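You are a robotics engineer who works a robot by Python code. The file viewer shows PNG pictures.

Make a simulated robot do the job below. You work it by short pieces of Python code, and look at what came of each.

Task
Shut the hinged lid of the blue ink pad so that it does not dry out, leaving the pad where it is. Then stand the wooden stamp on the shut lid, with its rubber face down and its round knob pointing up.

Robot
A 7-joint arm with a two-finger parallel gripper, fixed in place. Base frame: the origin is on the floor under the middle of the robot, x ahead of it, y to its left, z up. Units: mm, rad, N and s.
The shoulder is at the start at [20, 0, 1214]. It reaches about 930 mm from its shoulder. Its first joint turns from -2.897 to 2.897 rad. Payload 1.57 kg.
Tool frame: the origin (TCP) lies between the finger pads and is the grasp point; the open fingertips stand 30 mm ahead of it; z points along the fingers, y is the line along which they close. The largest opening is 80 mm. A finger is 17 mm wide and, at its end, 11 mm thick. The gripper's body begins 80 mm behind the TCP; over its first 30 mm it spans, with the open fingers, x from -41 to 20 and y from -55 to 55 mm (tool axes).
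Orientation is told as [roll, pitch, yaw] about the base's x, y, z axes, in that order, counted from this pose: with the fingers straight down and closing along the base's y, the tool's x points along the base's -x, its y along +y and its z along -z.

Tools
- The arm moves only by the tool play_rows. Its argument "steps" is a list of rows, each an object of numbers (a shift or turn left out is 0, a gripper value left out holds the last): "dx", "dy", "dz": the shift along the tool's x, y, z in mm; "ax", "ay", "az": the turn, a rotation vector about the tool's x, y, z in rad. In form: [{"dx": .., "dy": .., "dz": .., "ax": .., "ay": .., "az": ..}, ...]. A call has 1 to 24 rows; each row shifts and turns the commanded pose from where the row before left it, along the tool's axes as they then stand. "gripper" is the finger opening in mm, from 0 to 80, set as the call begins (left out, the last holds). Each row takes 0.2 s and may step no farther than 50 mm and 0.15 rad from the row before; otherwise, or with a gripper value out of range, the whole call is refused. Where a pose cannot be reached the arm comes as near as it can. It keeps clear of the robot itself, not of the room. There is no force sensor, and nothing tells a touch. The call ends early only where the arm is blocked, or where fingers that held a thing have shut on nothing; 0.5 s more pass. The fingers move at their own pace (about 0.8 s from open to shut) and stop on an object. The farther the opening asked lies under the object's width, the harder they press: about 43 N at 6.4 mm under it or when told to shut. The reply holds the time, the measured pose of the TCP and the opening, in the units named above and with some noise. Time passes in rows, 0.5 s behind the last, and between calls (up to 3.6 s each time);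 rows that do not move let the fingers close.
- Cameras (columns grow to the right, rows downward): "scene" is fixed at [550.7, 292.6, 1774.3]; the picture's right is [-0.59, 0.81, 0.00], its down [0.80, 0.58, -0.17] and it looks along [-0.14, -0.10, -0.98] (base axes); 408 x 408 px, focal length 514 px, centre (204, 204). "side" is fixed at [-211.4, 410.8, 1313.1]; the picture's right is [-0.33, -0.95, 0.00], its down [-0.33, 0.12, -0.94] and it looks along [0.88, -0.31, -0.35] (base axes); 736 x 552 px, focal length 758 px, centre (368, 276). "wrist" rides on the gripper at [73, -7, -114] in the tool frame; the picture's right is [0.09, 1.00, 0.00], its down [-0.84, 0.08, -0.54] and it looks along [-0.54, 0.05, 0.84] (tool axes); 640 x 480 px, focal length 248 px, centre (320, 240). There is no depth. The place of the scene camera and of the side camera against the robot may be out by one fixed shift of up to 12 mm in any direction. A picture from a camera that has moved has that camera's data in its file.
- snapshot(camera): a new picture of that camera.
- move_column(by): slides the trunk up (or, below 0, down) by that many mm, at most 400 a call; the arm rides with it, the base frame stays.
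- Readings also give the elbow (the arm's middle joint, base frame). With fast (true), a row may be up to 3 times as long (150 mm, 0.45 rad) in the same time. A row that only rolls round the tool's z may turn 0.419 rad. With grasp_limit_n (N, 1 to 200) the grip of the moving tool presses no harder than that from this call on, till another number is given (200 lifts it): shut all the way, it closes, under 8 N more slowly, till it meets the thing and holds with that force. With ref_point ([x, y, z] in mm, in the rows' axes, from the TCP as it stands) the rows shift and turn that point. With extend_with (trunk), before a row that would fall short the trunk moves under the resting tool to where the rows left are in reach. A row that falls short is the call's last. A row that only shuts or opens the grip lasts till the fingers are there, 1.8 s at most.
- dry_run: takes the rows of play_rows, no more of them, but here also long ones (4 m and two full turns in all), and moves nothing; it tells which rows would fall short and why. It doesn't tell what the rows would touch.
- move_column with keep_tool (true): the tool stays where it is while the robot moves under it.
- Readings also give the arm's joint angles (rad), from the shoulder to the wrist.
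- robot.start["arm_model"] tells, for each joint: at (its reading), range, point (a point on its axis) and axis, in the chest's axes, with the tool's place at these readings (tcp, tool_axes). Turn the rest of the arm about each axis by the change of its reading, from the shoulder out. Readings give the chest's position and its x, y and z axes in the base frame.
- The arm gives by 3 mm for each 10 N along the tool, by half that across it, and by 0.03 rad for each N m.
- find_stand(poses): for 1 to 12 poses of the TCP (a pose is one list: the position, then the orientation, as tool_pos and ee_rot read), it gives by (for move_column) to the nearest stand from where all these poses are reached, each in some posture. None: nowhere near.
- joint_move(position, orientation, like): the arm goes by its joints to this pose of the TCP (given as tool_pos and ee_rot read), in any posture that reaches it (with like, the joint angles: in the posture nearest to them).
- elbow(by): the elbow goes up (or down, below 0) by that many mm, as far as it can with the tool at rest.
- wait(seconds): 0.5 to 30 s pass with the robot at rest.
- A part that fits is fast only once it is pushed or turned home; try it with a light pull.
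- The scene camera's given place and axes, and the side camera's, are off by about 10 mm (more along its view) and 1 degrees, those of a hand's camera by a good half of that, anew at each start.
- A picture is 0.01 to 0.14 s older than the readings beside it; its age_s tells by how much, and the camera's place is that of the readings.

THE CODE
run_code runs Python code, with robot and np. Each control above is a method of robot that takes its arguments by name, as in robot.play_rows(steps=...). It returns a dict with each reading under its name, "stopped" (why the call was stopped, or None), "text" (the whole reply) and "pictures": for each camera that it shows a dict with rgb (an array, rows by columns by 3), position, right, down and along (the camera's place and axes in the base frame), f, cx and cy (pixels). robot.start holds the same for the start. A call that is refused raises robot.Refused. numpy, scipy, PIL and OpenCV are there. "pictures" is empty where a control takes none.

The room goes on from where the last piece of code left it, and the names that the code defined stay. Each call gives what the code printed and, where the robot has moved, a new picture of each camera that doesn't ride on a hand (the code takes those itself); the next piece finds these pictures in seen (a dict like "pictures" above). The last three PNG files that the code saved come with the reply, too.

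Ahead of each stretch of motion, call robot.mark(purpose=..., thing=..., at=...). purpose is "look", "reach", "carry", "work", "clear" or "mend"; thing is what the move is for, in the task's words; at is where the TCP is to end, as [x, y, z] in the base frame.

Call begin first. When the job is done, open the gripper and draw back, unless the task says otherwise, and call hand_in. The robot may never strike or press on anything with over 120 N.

Request:
begin()

```text
The code runs in /workdir/runs/start0.
time_s: 0.0
tool_pos: [391.7, -54.3, 1155.6]
ee_rot: [-0.002, 0.0, 0.001]
width: 80.1
joint angles: [0.028, 0.15, -0.127, 2.091, 0.024, 0.901, -0.168]
elbow: [104.2, -5.1, 1566.6]
trunk travel left (down, up): [-394.0, 86.0]
chest position: [0.8, -0.1, 1213.7]
chest axes: [[1.0, 0.0004, 0.0], [-0.0004, 1.0, 0.0], [0.0, 0.0, 1.0]]
at 0 s; pictures: scene, side
```

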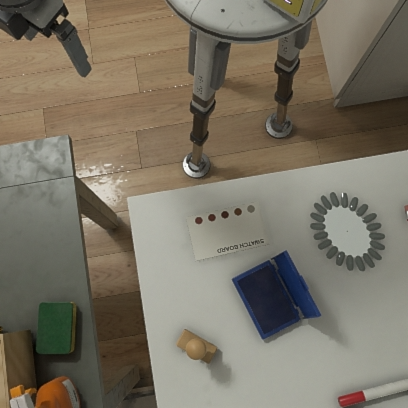

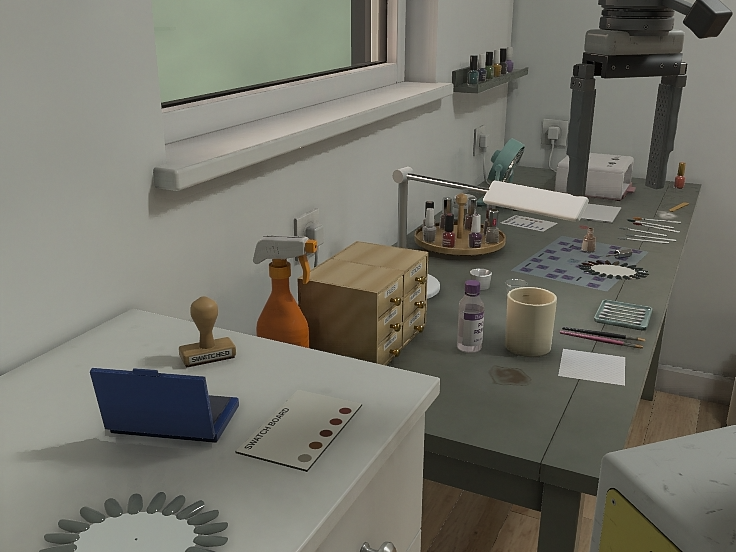

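```python
from PIL import Image
import cv2
S=robot.start
print(S.keys())
for k,v in S.items():
    if k not in('pictures',): print(k,v)
for k,p in S['pictures'].items():
    print(k,{a:b for a,b in p.items() if a!='rgb'})
def crop(p,box,s,name):
    im=Image.fromarray(p['rgb']).crop(box)
    im=im.resize((im.width*s,im.height*s),Image.BICUBIC); im.save(name)
crop(S['pictures']['scene'],(160,230,340,390),6,'a.png')
crop(S['pictures']['side'],(70,280,270,460),6,'b.png')
w=robot.snapshot(camera='wrist')
Image.fromarray(w['pictures']['wrist']['rgb']).save('c.png')
print({a:b for a,b in w['pictures']['wrist'].items() if a!='rgb'})
```

```text
dict_keys(['stopped', 'text', 'time_s', 'tool_pos', 'ee_rot', 'width', 'joint angles', 'elbow', 'trunk travel left (down, up)', 'chest position', 'chest axes', 'pictures', 'arm_model'])
stopped None
text time_s: 0.0
tool_pos: [391.7, -54.3, 1155.6]
ee_rot: [-0.002, 0.0, 0.001]
width: 80.1
joint angles: [0.028, 0.15, -0.127, 2.091, 0.024, 0.901, -0.168]
elbow: [104.2, -5.1, 1566.6]
trunk travel left (down, up): [-394.0, 86.0]
chest position: [0.8, -0.1, 1213.7]
chest axes: [[1.0, 0.0004, 0.0], [-0.0004, 1.0, 0.0], [0.0, 0.0, 1.0]]
time_s 0.0
tool_pos [391.7, -54.3, 1155.6]
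ee_rot [-0.002, 0.0, 0.001]
width 80.1
joint angles [0.028, 0.15, -0.127, 2.091, 0.024, 0.901, -0.168]
elbow [104.2, -5.1, 1566.6]
trunk travel left (down, up) [-394.0, 86.0]
chest position [0.8, -0.1, 1213.7]
chest axes [[1.0, 0.0004, 0.0], [-0.0004, 1.0, 0.0], [0.0, 0.0, 1.0]]
arm_model {'at': [0.02723, 0.15062, -0.12706, 2.09108, 0.02426, 0.90129, -0.16842], 'range': [[-2.86234, 2.86234], [-1.46608, 2.05949], [-2.56563, 2.56563], [0.03491, 2.56563], [-2.86234, 2.86234], [-2.00713, 2.00713], [-3.00197, 3.00197]], 'point': [[20.0, 0.0, -140.0], [20.0, 0.0, 0.0], [36.2, -0.4, 106.8], [107.4, -6.7, 350.8], [212.6, -23.7, 310.1], [391.3, -54.0, 166.7], [391.3, -54.0, 96.7]], 'axis': [[0.0, 0.0, -1.0], [0.0271, 0.9996, 0.0], [0.1499, -0.0041, 0.9887], [0.1522, 0.9882, -0.019], [0.7731, -0.1311, -0.6205], [0.1671, 0.9859, 0.0], [0.0, 0.0, -1.0]], 'slides': [False, False, False, False, False, False, False], 'tcp': [391.3, -54.0, -58.3], 'tool_axes': [[-1.0, -0.0005, 0.0], [-0.0005, 1.0, 0.0], [0.0, 0.0, -1.0]]}
scene {'position': array([ 550.7,  292.6, 1774.3]), 'right': array([-0.5891,  0.8081,  0.    ]), 'down': array([ 0.7957,  0.58  , -0.1742]), 'along': array([-0.1407, -0.1026, -0.9847]), 'f': 514.5, 'cx': 204.0, 'cy': 204.0, 'age_s': 0.083}
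wrist {'position': array([ 319.4,  -61.9, 1270.1]), 'right': array([-9.380e-02,  9.956e-01, -6.000e-04]), 'down': array([0.837 , 0.0792, 0.5413]), 'along': array([ 0.539 ,  0.0504, -0.8408]), 'f': 248.5, 'cx': 320.0, 'cy': 240.0, 'age_s': 0.048}
side {'position': array([-211.4,  410.8, 1313.1]), 'right': array([-0.3268, -0.9451,  0.    ]), 'down': array([-0.3327,  0.115 , -0.936 ]), 'along': array([ 0.8846, -0.3059, -0.352 ]), 'f': 758.3, 'cx': 368.0, 'cy': 276.0, 'age_s': 0.077}
{'position': array([ 319.4,  -61.9, 1270.1]), 'right': array([-9.380e-02,  9.956e-01, -6.000e-04]), 'down': array([0.837 , 0.0792, 0.5413]), 'along': array([ 0.539 ,  0.0504, -0.8408]), 'f': 248.5, 'cx': 320.0, 'cy': 240.0, 'age_s': 0.048}
at 0 s; pictures: a.png, b.png, c.png
```

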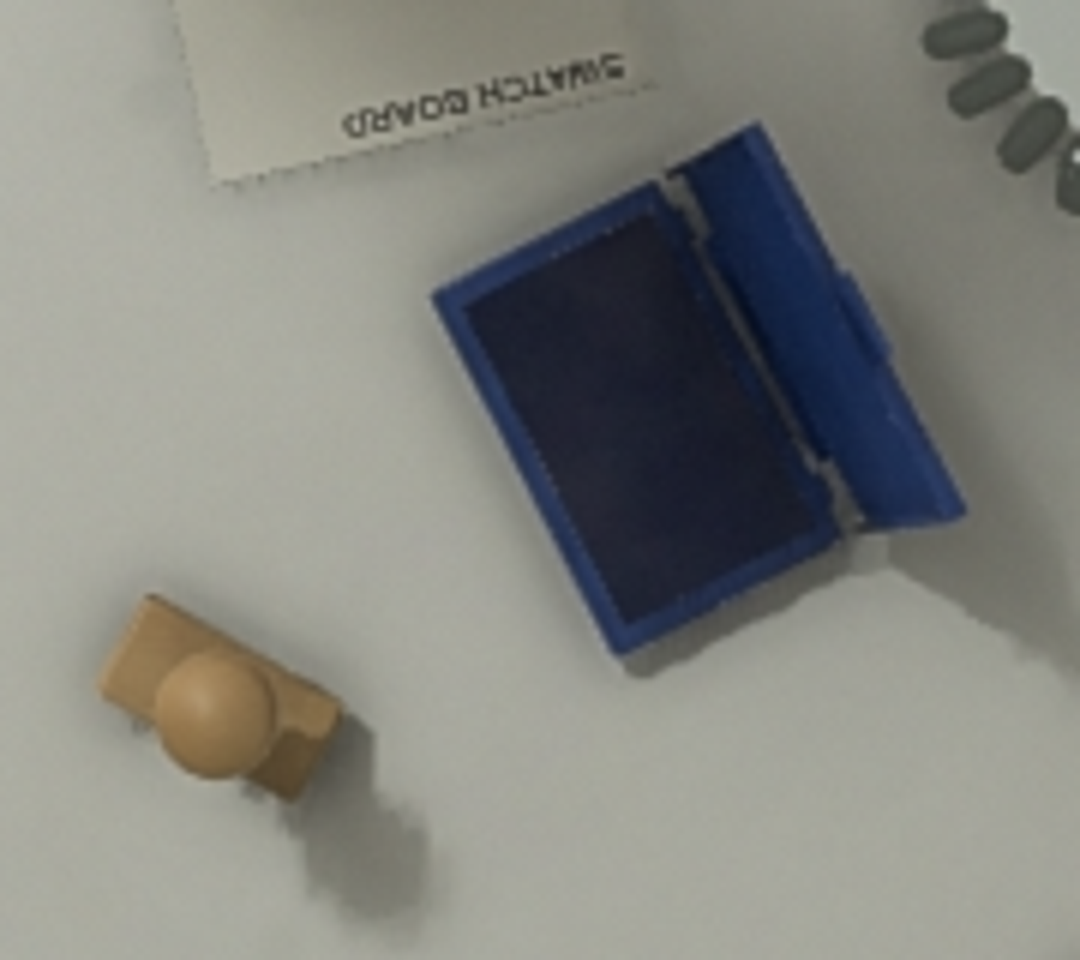

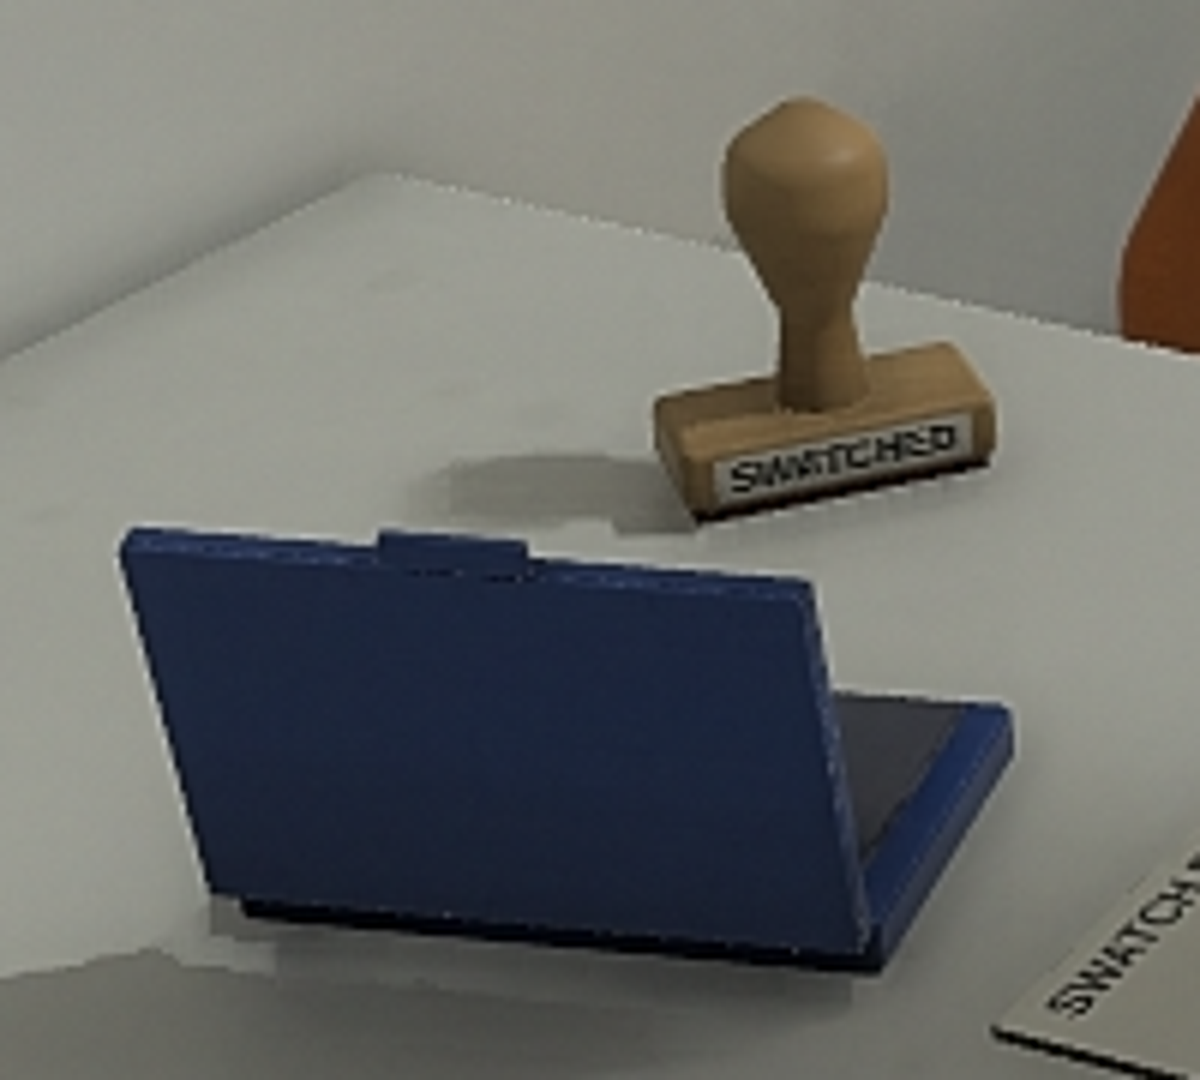

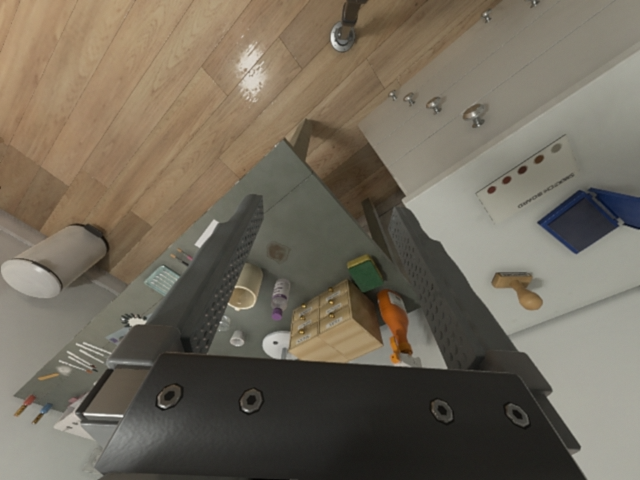

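```python
sc,sd=S['pictures']['scene'],S['pictures']['side']; w0=w['pictures']['wrist']
def ray(p,uv):
    d=p['along']+p['right']*(uv[0]-p['cx'])/p['f']+p['down']*(uv[1]-p['cy'])/p['f']
    return np.array(p['position'],float),d/np.linalg.norm(d)
def tri(*obs):
    A=np.zeros((3,3));b=np.zeros(3);rs=[ray(*o) for o in obs]
    for o,d in rs:
        M=np.eye(3)-np.outer(d,d);A+=M;b+=M@o
    x=np.linalg.solve(A,b)
    return x.round(1),[round(float(np.linalg.norm(np.cross(x-o,d))),1) for o,d in rs]
def onz(p,uv,z):
    o,d=ray(p,uv);return o+d*(z-o[2])/d[2]
def proj(p,x):
    v=np.array(x)-p['position'];z=v@p['along']
    return np.array([p['cx']+p['f']*(v@p['right'])/z,p['cy']+p['f']*(v@p['down'])/z])
a=lambda x,y:(160+x/6,230+y/6); b=lambda x,y:(70+x/6,280+y/6)
pts={'lidA':(a(760,122),b(810,590)),'lidB':(a(967,513),b(123,540)),'baseC':(a(432,295),b(1010,706)),
'tab1':(a(846,272),b(527,543)),'tab2':(a(893,357),b(380,533)),
'knob':(a(214,714),b(805,178)),'tablecorner':((128,197),(439,378)),
'card1':((195.5,261),(298,389.5)),'card2':((185.5,208),(363,404)),'card3':((270,244),(236,451.5)),
'st1':(a(150,595),b(992,392)),'st2':(a(342,708),b(688,440)),'st3':(a(297,800),b(657,402)),'st4':(a(98,688),b(950,343))}
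for k,(p,q) in pts.items(): print(k,tri((sc,p),(sd,q)))
crop(w0,(460,120,640,320),6,'a.png')
crop(sd,(540,0,736,220),5,'b.png')
crop(sc,(0,0,130,110),8,'c.png')
```

```text
lidA (array([420.6, 352.9, 981.2]), [2.7, 2.7])
lidB (array([471.3, 451.2, 981.7]), [2.0, 2.0])
baseC (array([501.9, 312.3, 909.6]), [2.7, 2.7])
tab1 (array([440.1, 392.2, 986.4]), [2.1, 2.1])
tab2 (array([450.7, 413.5, 986.6]), [2.2, 2.2])
knob (array([623.3, 327.6, 964.1]), [2.5, 2.5])
tablecorner (array([492.2,  84.5, 897.4]), [3.0, 3.0])
card1 (array([512.9, 244.9, 901.2]), [2.8, 2.8])
card2 (array([451.7, 183.8, 906. ]), [3.2, 3.2])
card3 (array([415.3, 330.3, 901.2]), [2.7, 2.7])
st1 (array([612.4, 296.6, 917.8]), [3.3, 3.3])
st2 (array([605.8, 356. , 920.2]), [2.9, 2.9])
st3 (array([632.4, 359.9, 916.7]), [3.4, 3.4])
st4 (array([640.4, 300.1, 916.7]), [3.0, 3.0])
at 0 s; pictures: a.png, b.png, c.png
```

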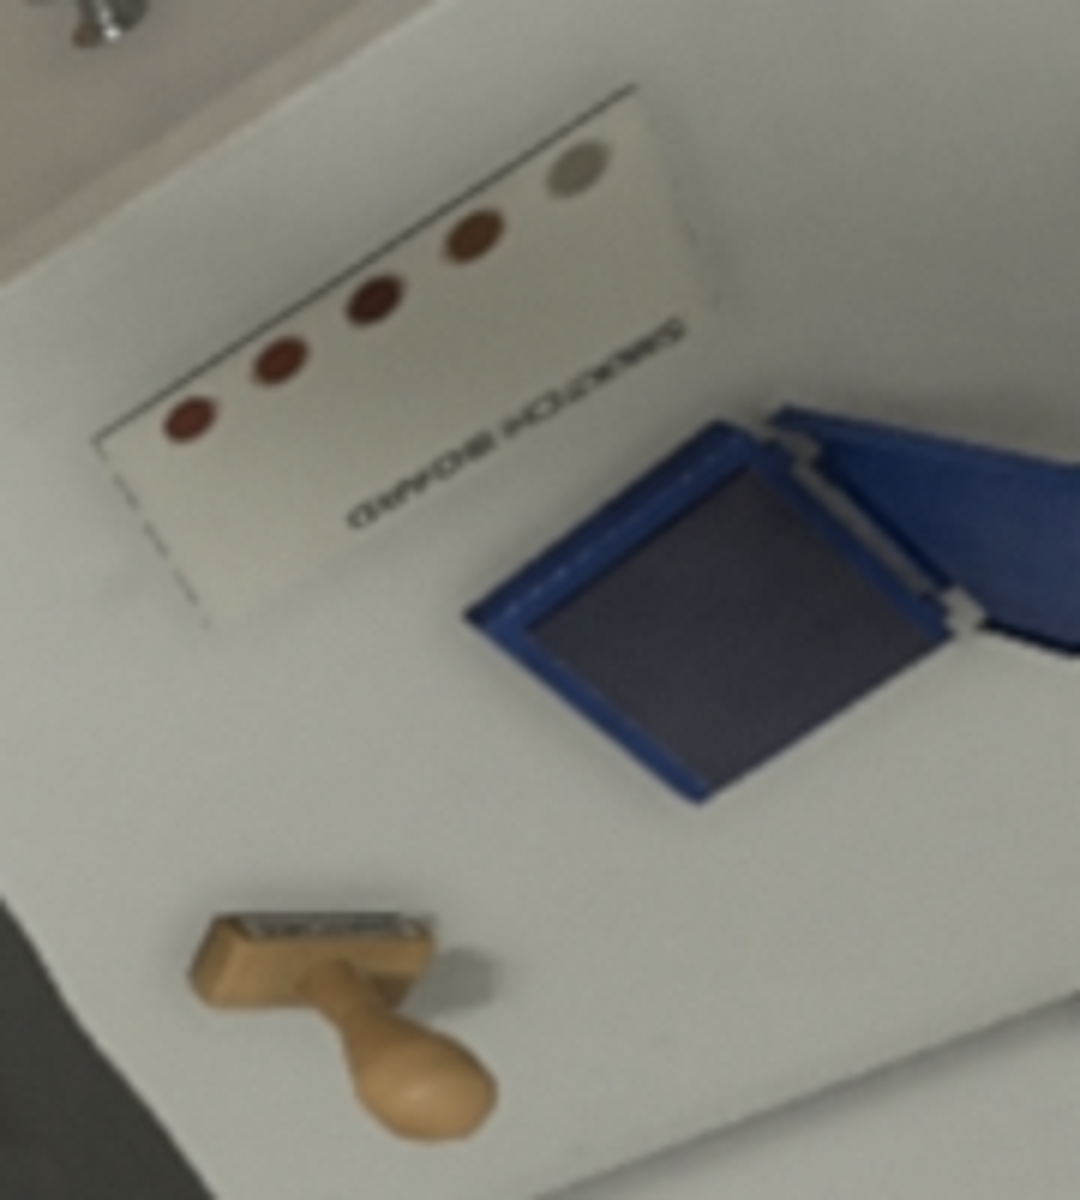

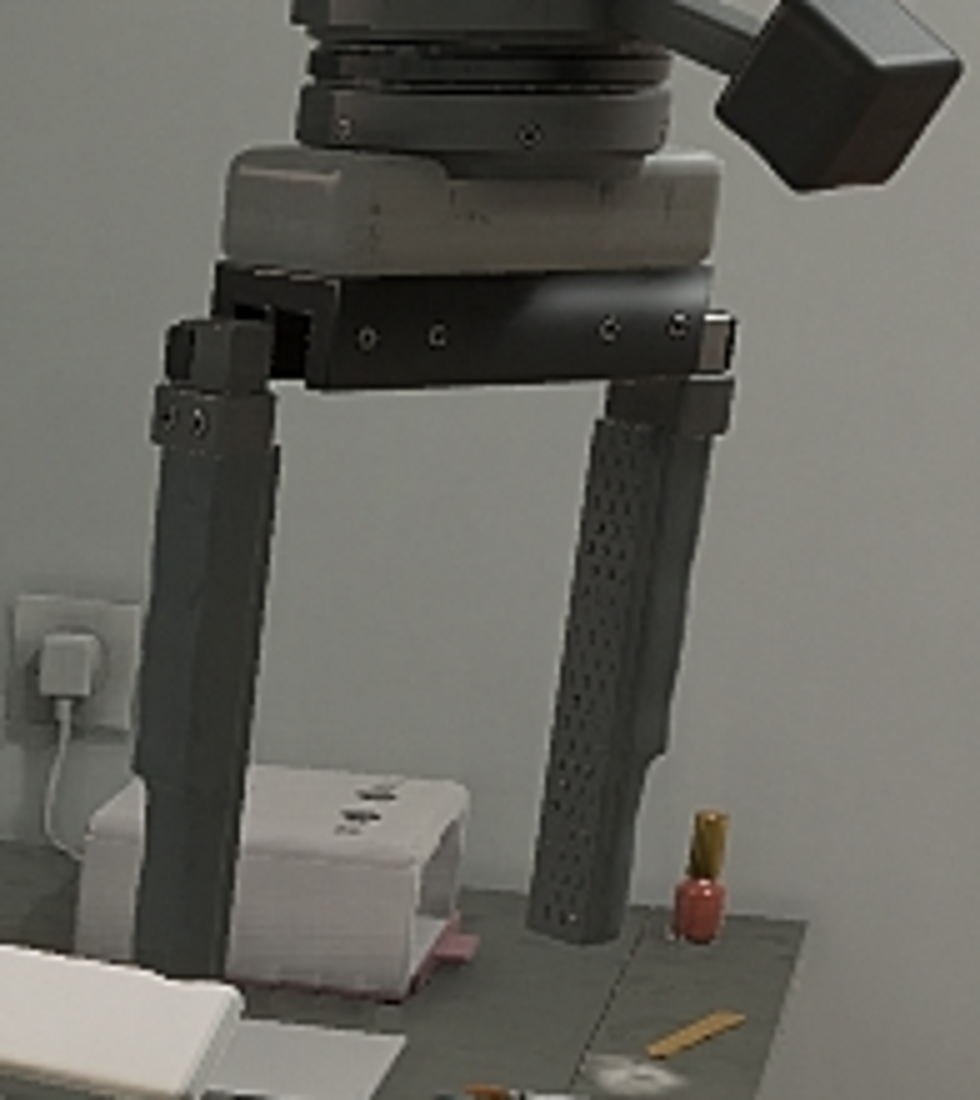

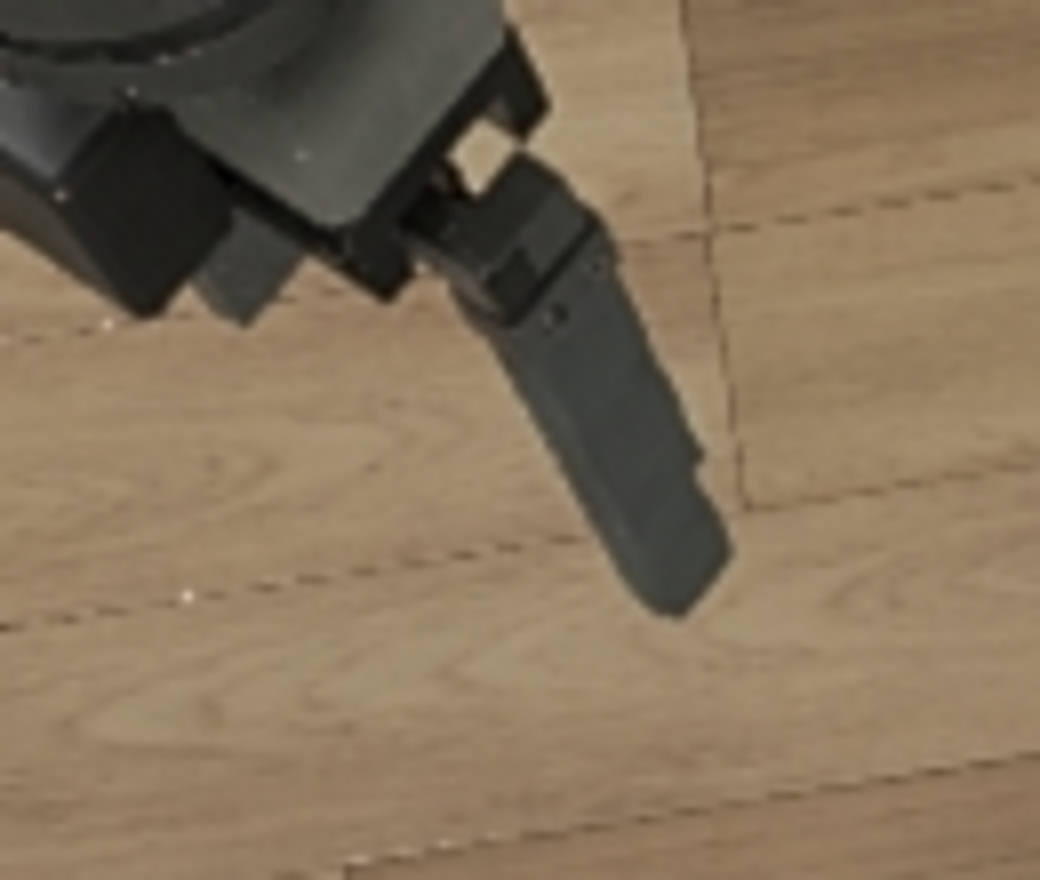

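```python
from scipy.spatial.transform import Rotation as Rot, Slerp
R0=np.diag([-1.,1,-1])
def RM(rpy): return Rot.from_euler('xyz',rpy).as_matrix()@R0
c=lambda x,y:(460+x/6,120+y/6)
print('knob',proj(w0,[623.3,327.6,964.1]),c(428,1082))
print('C',proj(w0,[501.9,312.3,909.6]),c(483,628))
for n_,uv in dict(C=a(432,295),D=a(620,657),E=a(657,180),F=a(842,540),hA=a(668,175),hB=a(860,530)).items():
    x=onz(sc,uv,911); print(n_,x.round(1),proj(w0,x).round(1),((proj(w0,x)-[460,120])*6).round(0))
print('back corner',onz(sd,(133,309),900),onz(sd,(0,375),900))
# fingers
P=np.array(S['tool_pos']);R=RM(S['ee_rot'])
for s in(1,-1):
    x=P+R@np.array([0,s*45.5,30]); print(s,proj(sd,x),(proj(sd,x)-[540,0])*5,proj(sc,x)*8,proj(w0,P+R@np.array([0,s*40,30])))
yaw=np.radians(-27.3)
print(robot.find_stand(poses=[[420,415,1070,0,0,yaw],[420,415,995,0,0,yaw],[515,367,945,0,0,yaw],[623,328,970,0,0,0.1],[623,328,1050,0,0,0.1],[495,378,1080,0,0,yaw]])['text'])
```

```text
knob [522.68484572 307.42266682] (531.3333333333334, 300.33333333333337)
C [530.25903403 232.46256233] (540.5, 224.66666666666669)
C [502.4 314.9 911. ] [532.2 233.3] [433. 680.]
D [551.5 412.7 911. ] [568.5 260.6] [651. 844.]
E [439.7 347.1 911. ] [574.1 200.7] [685. 484.]
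F [490.3 443.9 911. ] [608.9 233.3] [893. 680.]
hA [436.7 348.8 911. ] [576.4 199. ] [698. 474.]
hB [485.2 446.4 911. ] [612.5 230.9] [915. 665.]
back corner [810.37376803 402.3794818  900.        ] [659.54212996 556.95069561 900.        ]
1 [575.88534321 199.62280503] [179.42671605 998.11402515] [740.52311909 511.79880193] [381.99187687 218.62245693]
-1 [654.49091408 191.73580922] [572.45457038 958.67904609] [320.24719985 216.88109381] [258.93918082 208.39168628]
by: None
at 0 s; pictures: scene, side
```

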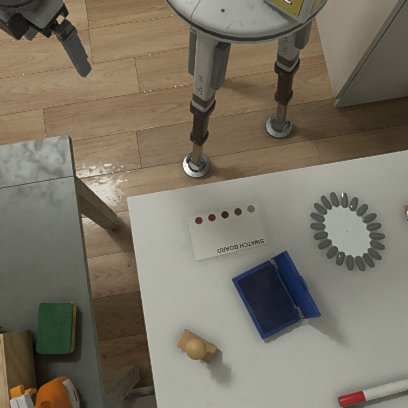

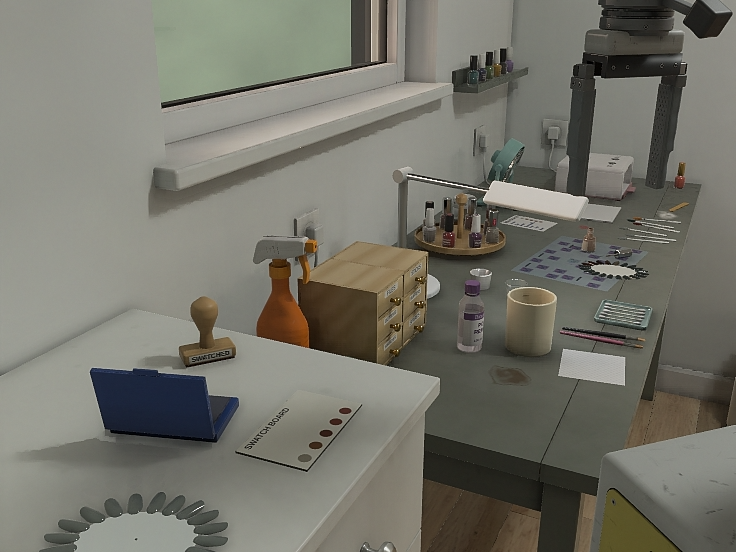

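```python
for p in [[410,415,1070,0,0,yaw],[410,415,995,0,0,yaw],[505,367,945,0,0,yaw],[623,328,970,0,0,0.1],[610,328,970,0,0,0.1],[610,328,1030,0,0,0.1],[623,328,1050,0,0,0.1],[495,378,1080,0,0,yaw],[615,328,970,0,-0.2,0.4],[615,328,1050,0,-0.2,0.4]]:
    print(p,robot.find_stand(poses=[p])['text'])
def rows_from(P,R,poses):
    rows=[]
    for p,r in poses:
        d=R.T@(np.array(p)-P); v=Rot.from_matrix(R.T@r).as_rotvec()
        rows.append(dict(dx=float(d[0]),dy=float(d[1]),dz=float(d[2]),ax=float(v[0]),ay=float(v[1]),az=float(v[2])))
        P,R=np.array(p,float),r
    return rows
print(robot.dry_run(steps=rows_from(P,R,[([400,420,1070],RM([0,0,yaw])),([400,420,995],RM([0,0,yaw])),([505,367,945],RM([0,0,yaw])),([610,328,1040],RM([0,0,0.1])),([610,328,970],RM([0,0,0.1]))]))['text'])
crop(sc,(120,180,300,280),7,'a.png')
crop(sd,(220,360,460,490),5,'b.png')
crop(w0,(380,110,600,240),6,'c.png')
```

```text
[410, 415, 1070, 0, 0, np.float64(-0.47647488579445196)] by: 0.0
[410, 415, 995, 0, 0, np.float64(-0.47647488579445196)] by: 0.0
[505, 367, 945, 0, 0, np.float64(-0.47647488579445196)] by: 0.0
[623, 328, 970, 0, 0, 0.1] by: None
[610, 328, 970, 0, 0, 0.1] by: None
[610, 328, 1030, 0, 0, 0.1] by: None
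[623, 328, 1050, 0, 0, 0.1] by: None
[495, 378, 1080, 0, 0, np.float64(-0.47647488579445196)] by: 0.0
[615, 328, 970, 0, -0.2, 0.4] by: 0.0
[615, 328, 1050, 0, -0.2, 0.4] by: 0.0
every row is in reach
at 0 s; pictures: scene, side, a.png, b.png, c.png
```

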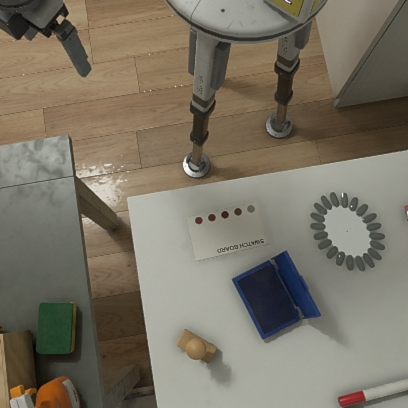

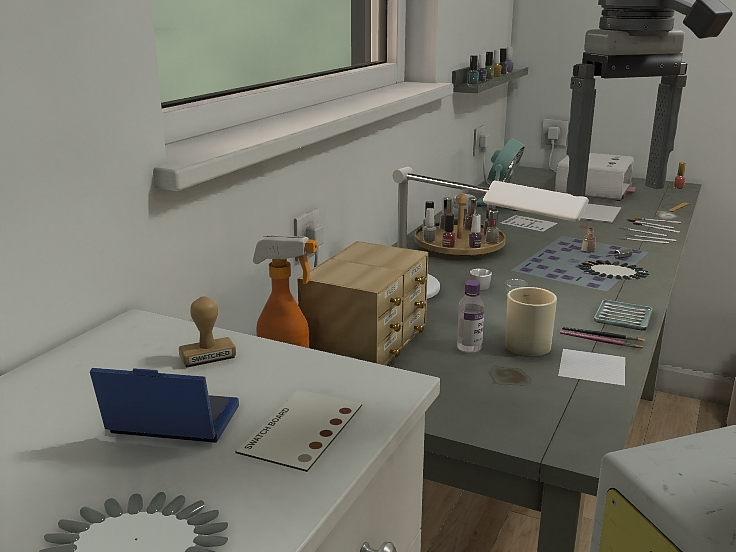

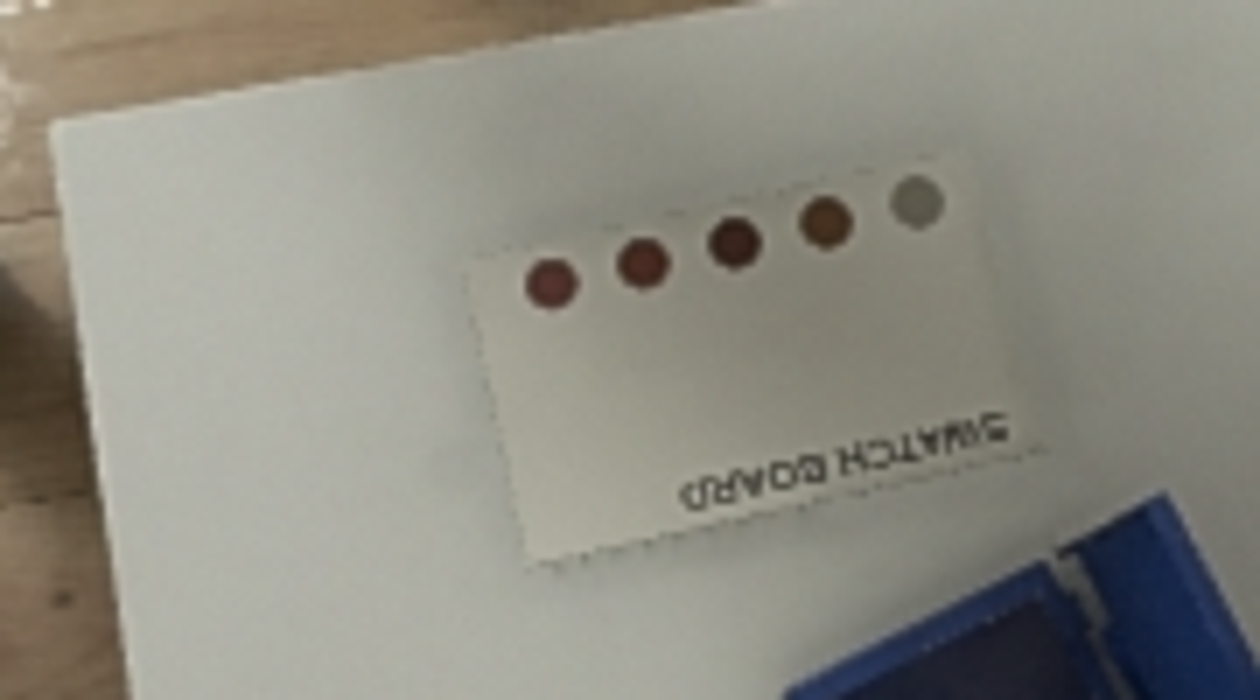

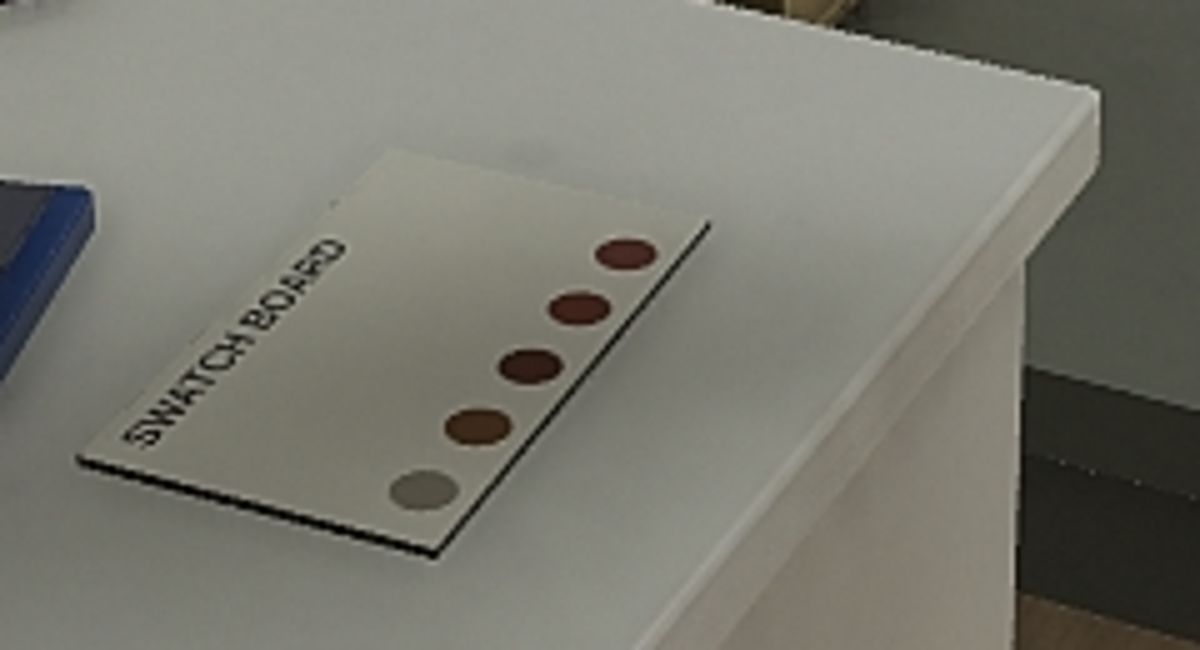

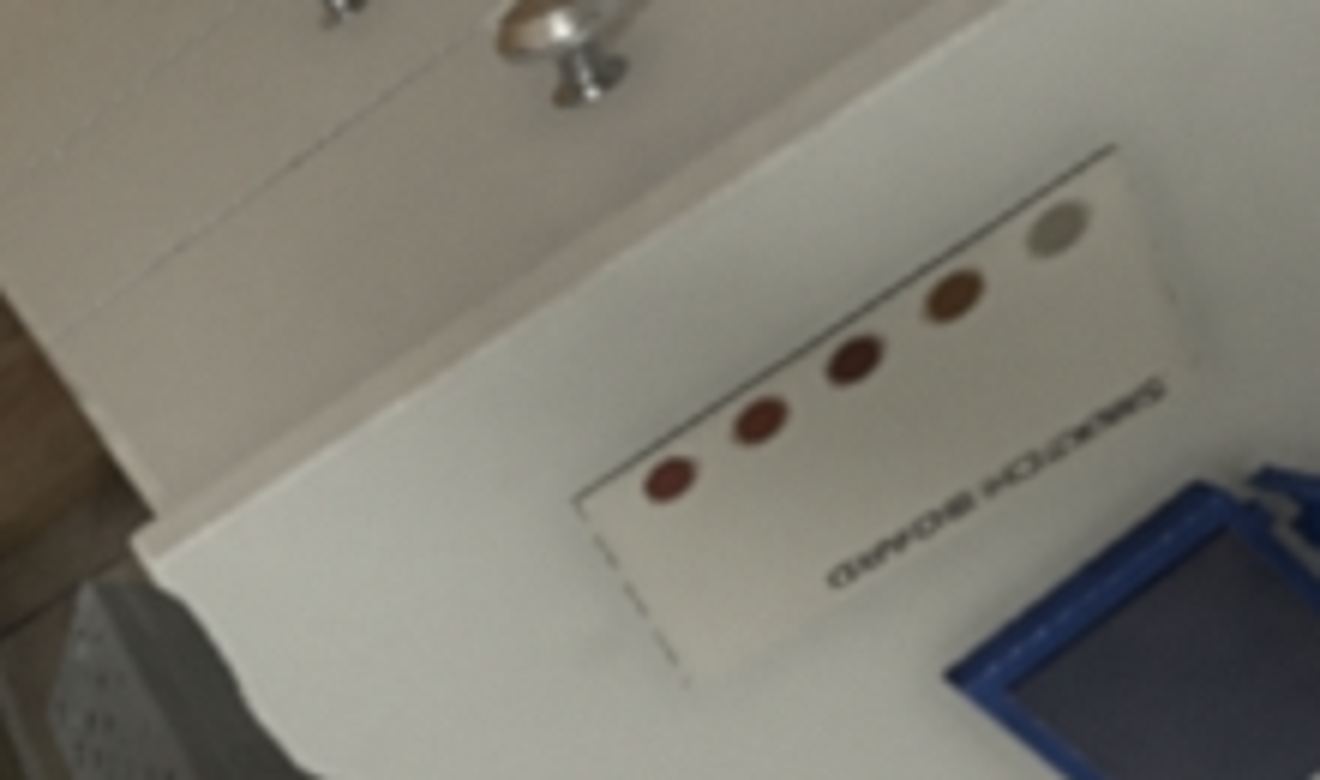

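```python
cmdP=np.array(S['tool_pos'],float); cmdR=RM([0,0,0])
def play(poses,**kw):
    global cmdP,cmdR,last
    r=robot.play_rows(steps=rows_from(cmdP,cmdR,poses),**kw)
    cmdP,cmdR=np.array(poses[-1][0],float),poses[-1][1]; last=r
    print(r['text']); print('stopped',r['stopped'],'err',(np.array(r['tool_pos'])-cmdP).round(1),Rot.from_matrix(RM(r['ee_rot'])@cmdR.T).as_rotvec().round(4))
    return r
def ease(t,k=0.7): return (1-k)*t+k*(0.5-0.5*np.cos(np.pi*t))
def bez(ctrl,Ra,Rb,n,k=0.7,rot_span=(0,1)):
    ctrl=np.array(ctrl,float); ts=np.linspace(0,1,400)
    def B(t):
        c=ctrl.copy()
        while len(c)>1: c=c[:-1]*(1-t)+c[1:]*t
        return c[0]
    C=np.array([B(t) for t in ts]); s=np.r_[0,np.cumsum(np.linalg.norm(np.diff(C,axis=0),axis=1))]; s/=max(s[-1],1e-9)
    sl=Slerp([0,1],Rot.from_matrix([Ra,Rb])); out=[]
    for i in range(1,n+1):
        u=ease(i/n,k); ur=np.clip((u-rot_span[0])/(rot_span[1]-rot_span[0]),0,1)
        out.append((np.array([np.interp(u,s,C[:,j]) for j in range(3)]),sl(ur).as_matrix()))
    return out
Rl=RM([0,0,yaw]); H=[400,421,1055]
path=bez([cmdP,[396,200,1150],[400,421,1130],H],cmdR,Rl,15)
print(max(np.hypot(np.hypot(r['dx'],r['dy']),r['dz']) for r in rows_from(cmdP,cmdR,path)))
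robot.mark(purpose='reach',thing='hinged lid of the blue ink pad',at=H)
r1=play(path,gripper=30)
w1=robot.snapshot(camera='wrist')['pictures']['wrist']
crop(w1,(0,0,640,480),2,'a.png')
```

```text
47.16849023062244
time_s: 3.5
tool_pos: [399.2, 420.2, 1054.6]
ee_rot: [0.0, -0.006, -0.471]
width: 30.2
joint angles: [-0.794, 0.754, 0.068, 1.45, -0.065, 0.939, 1.353]
elbow: [208.7, 195.4, 1455.7]
joints allow a turn about the tool's z of: [2.269, -4.887]
trunk travel left (down, up): [-394.0, 86.0]
chest position: [0.8, -0.1, 1213.7]
chest axes: [[1.0, 0.0, 0.0], [0.0, 1.0, 0.0001], [0.0, -0.0001, 1.0]]
stopped None err [-0.8 -0.8 -0.4] [-0.0027 -0.0053  0.0055]
at 4 s; pictures: scene, side, a.png
```

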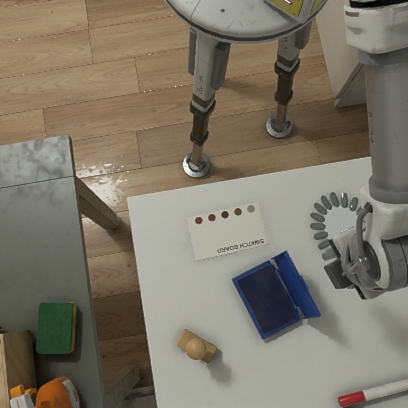

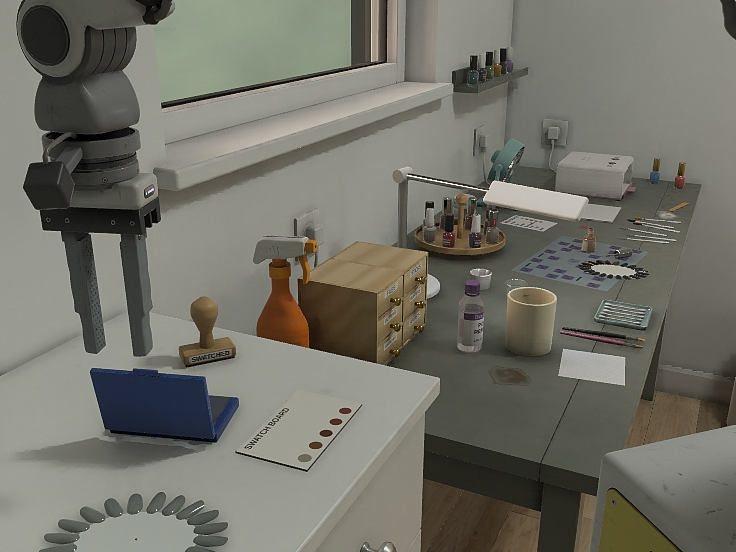

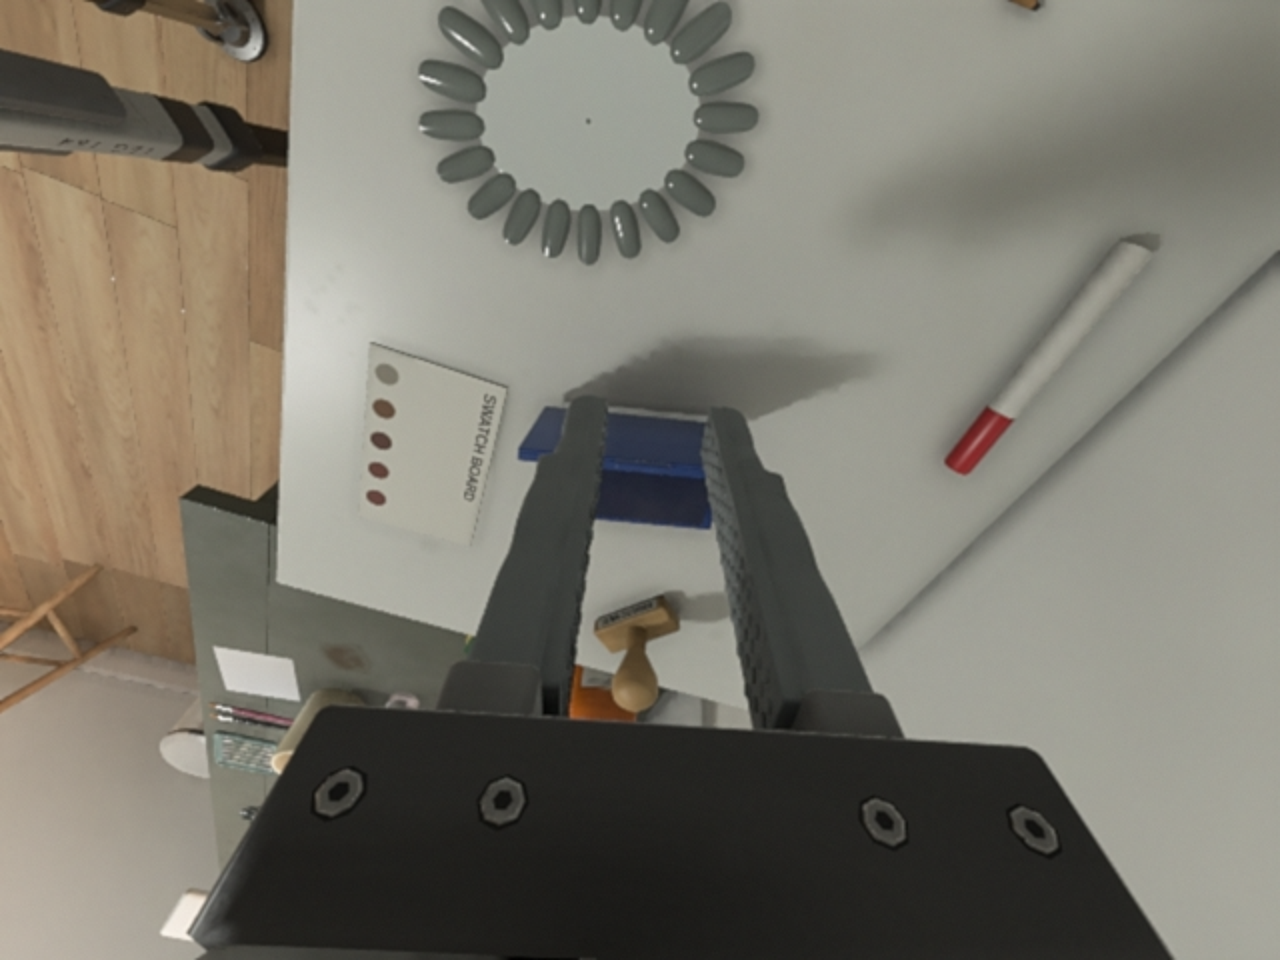

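```python
sd1=seen['side']; sc1=seen['scene']
crop(w1,(170,160,410,370),5,'a.png')
crop(sd1,(30,190,250,450),4,'b.png')
crop(sc1,(300,200,408,408),5,'c.png')
def blob(p,uv,r=6):
    u,v=uv; u0,v0=int(u-r),int(v-r); g=p['rgb'][v0:v0+2*r+1,u0:u0+2*r+1].astype(float).mean(2)
    wt=np.clip(np.percentile(g,80)-g,0,None); wt[wt<0.4*wt.max()]=0
    yy,xx=np.mgrid[:g.shape[0],:g.shape[1]]
    return (round(u0+(wt*xx).sum()/wt.sum()+.5,2),round(v0+(wt*yy).sum()/wt.sum()+.5,2))
print(blob(w1,(294,60),3),blob(sc,(347,231),3),blob(sd,(136,539),3))
```

```text
(np.float64(294.06), np.float64(60.59)) (np.float64(347.5), np.float64(231.5)) (np.float64(136.1), np.float64(539.26))
at 4 s; pictures: a.png, b.png, c.png
```

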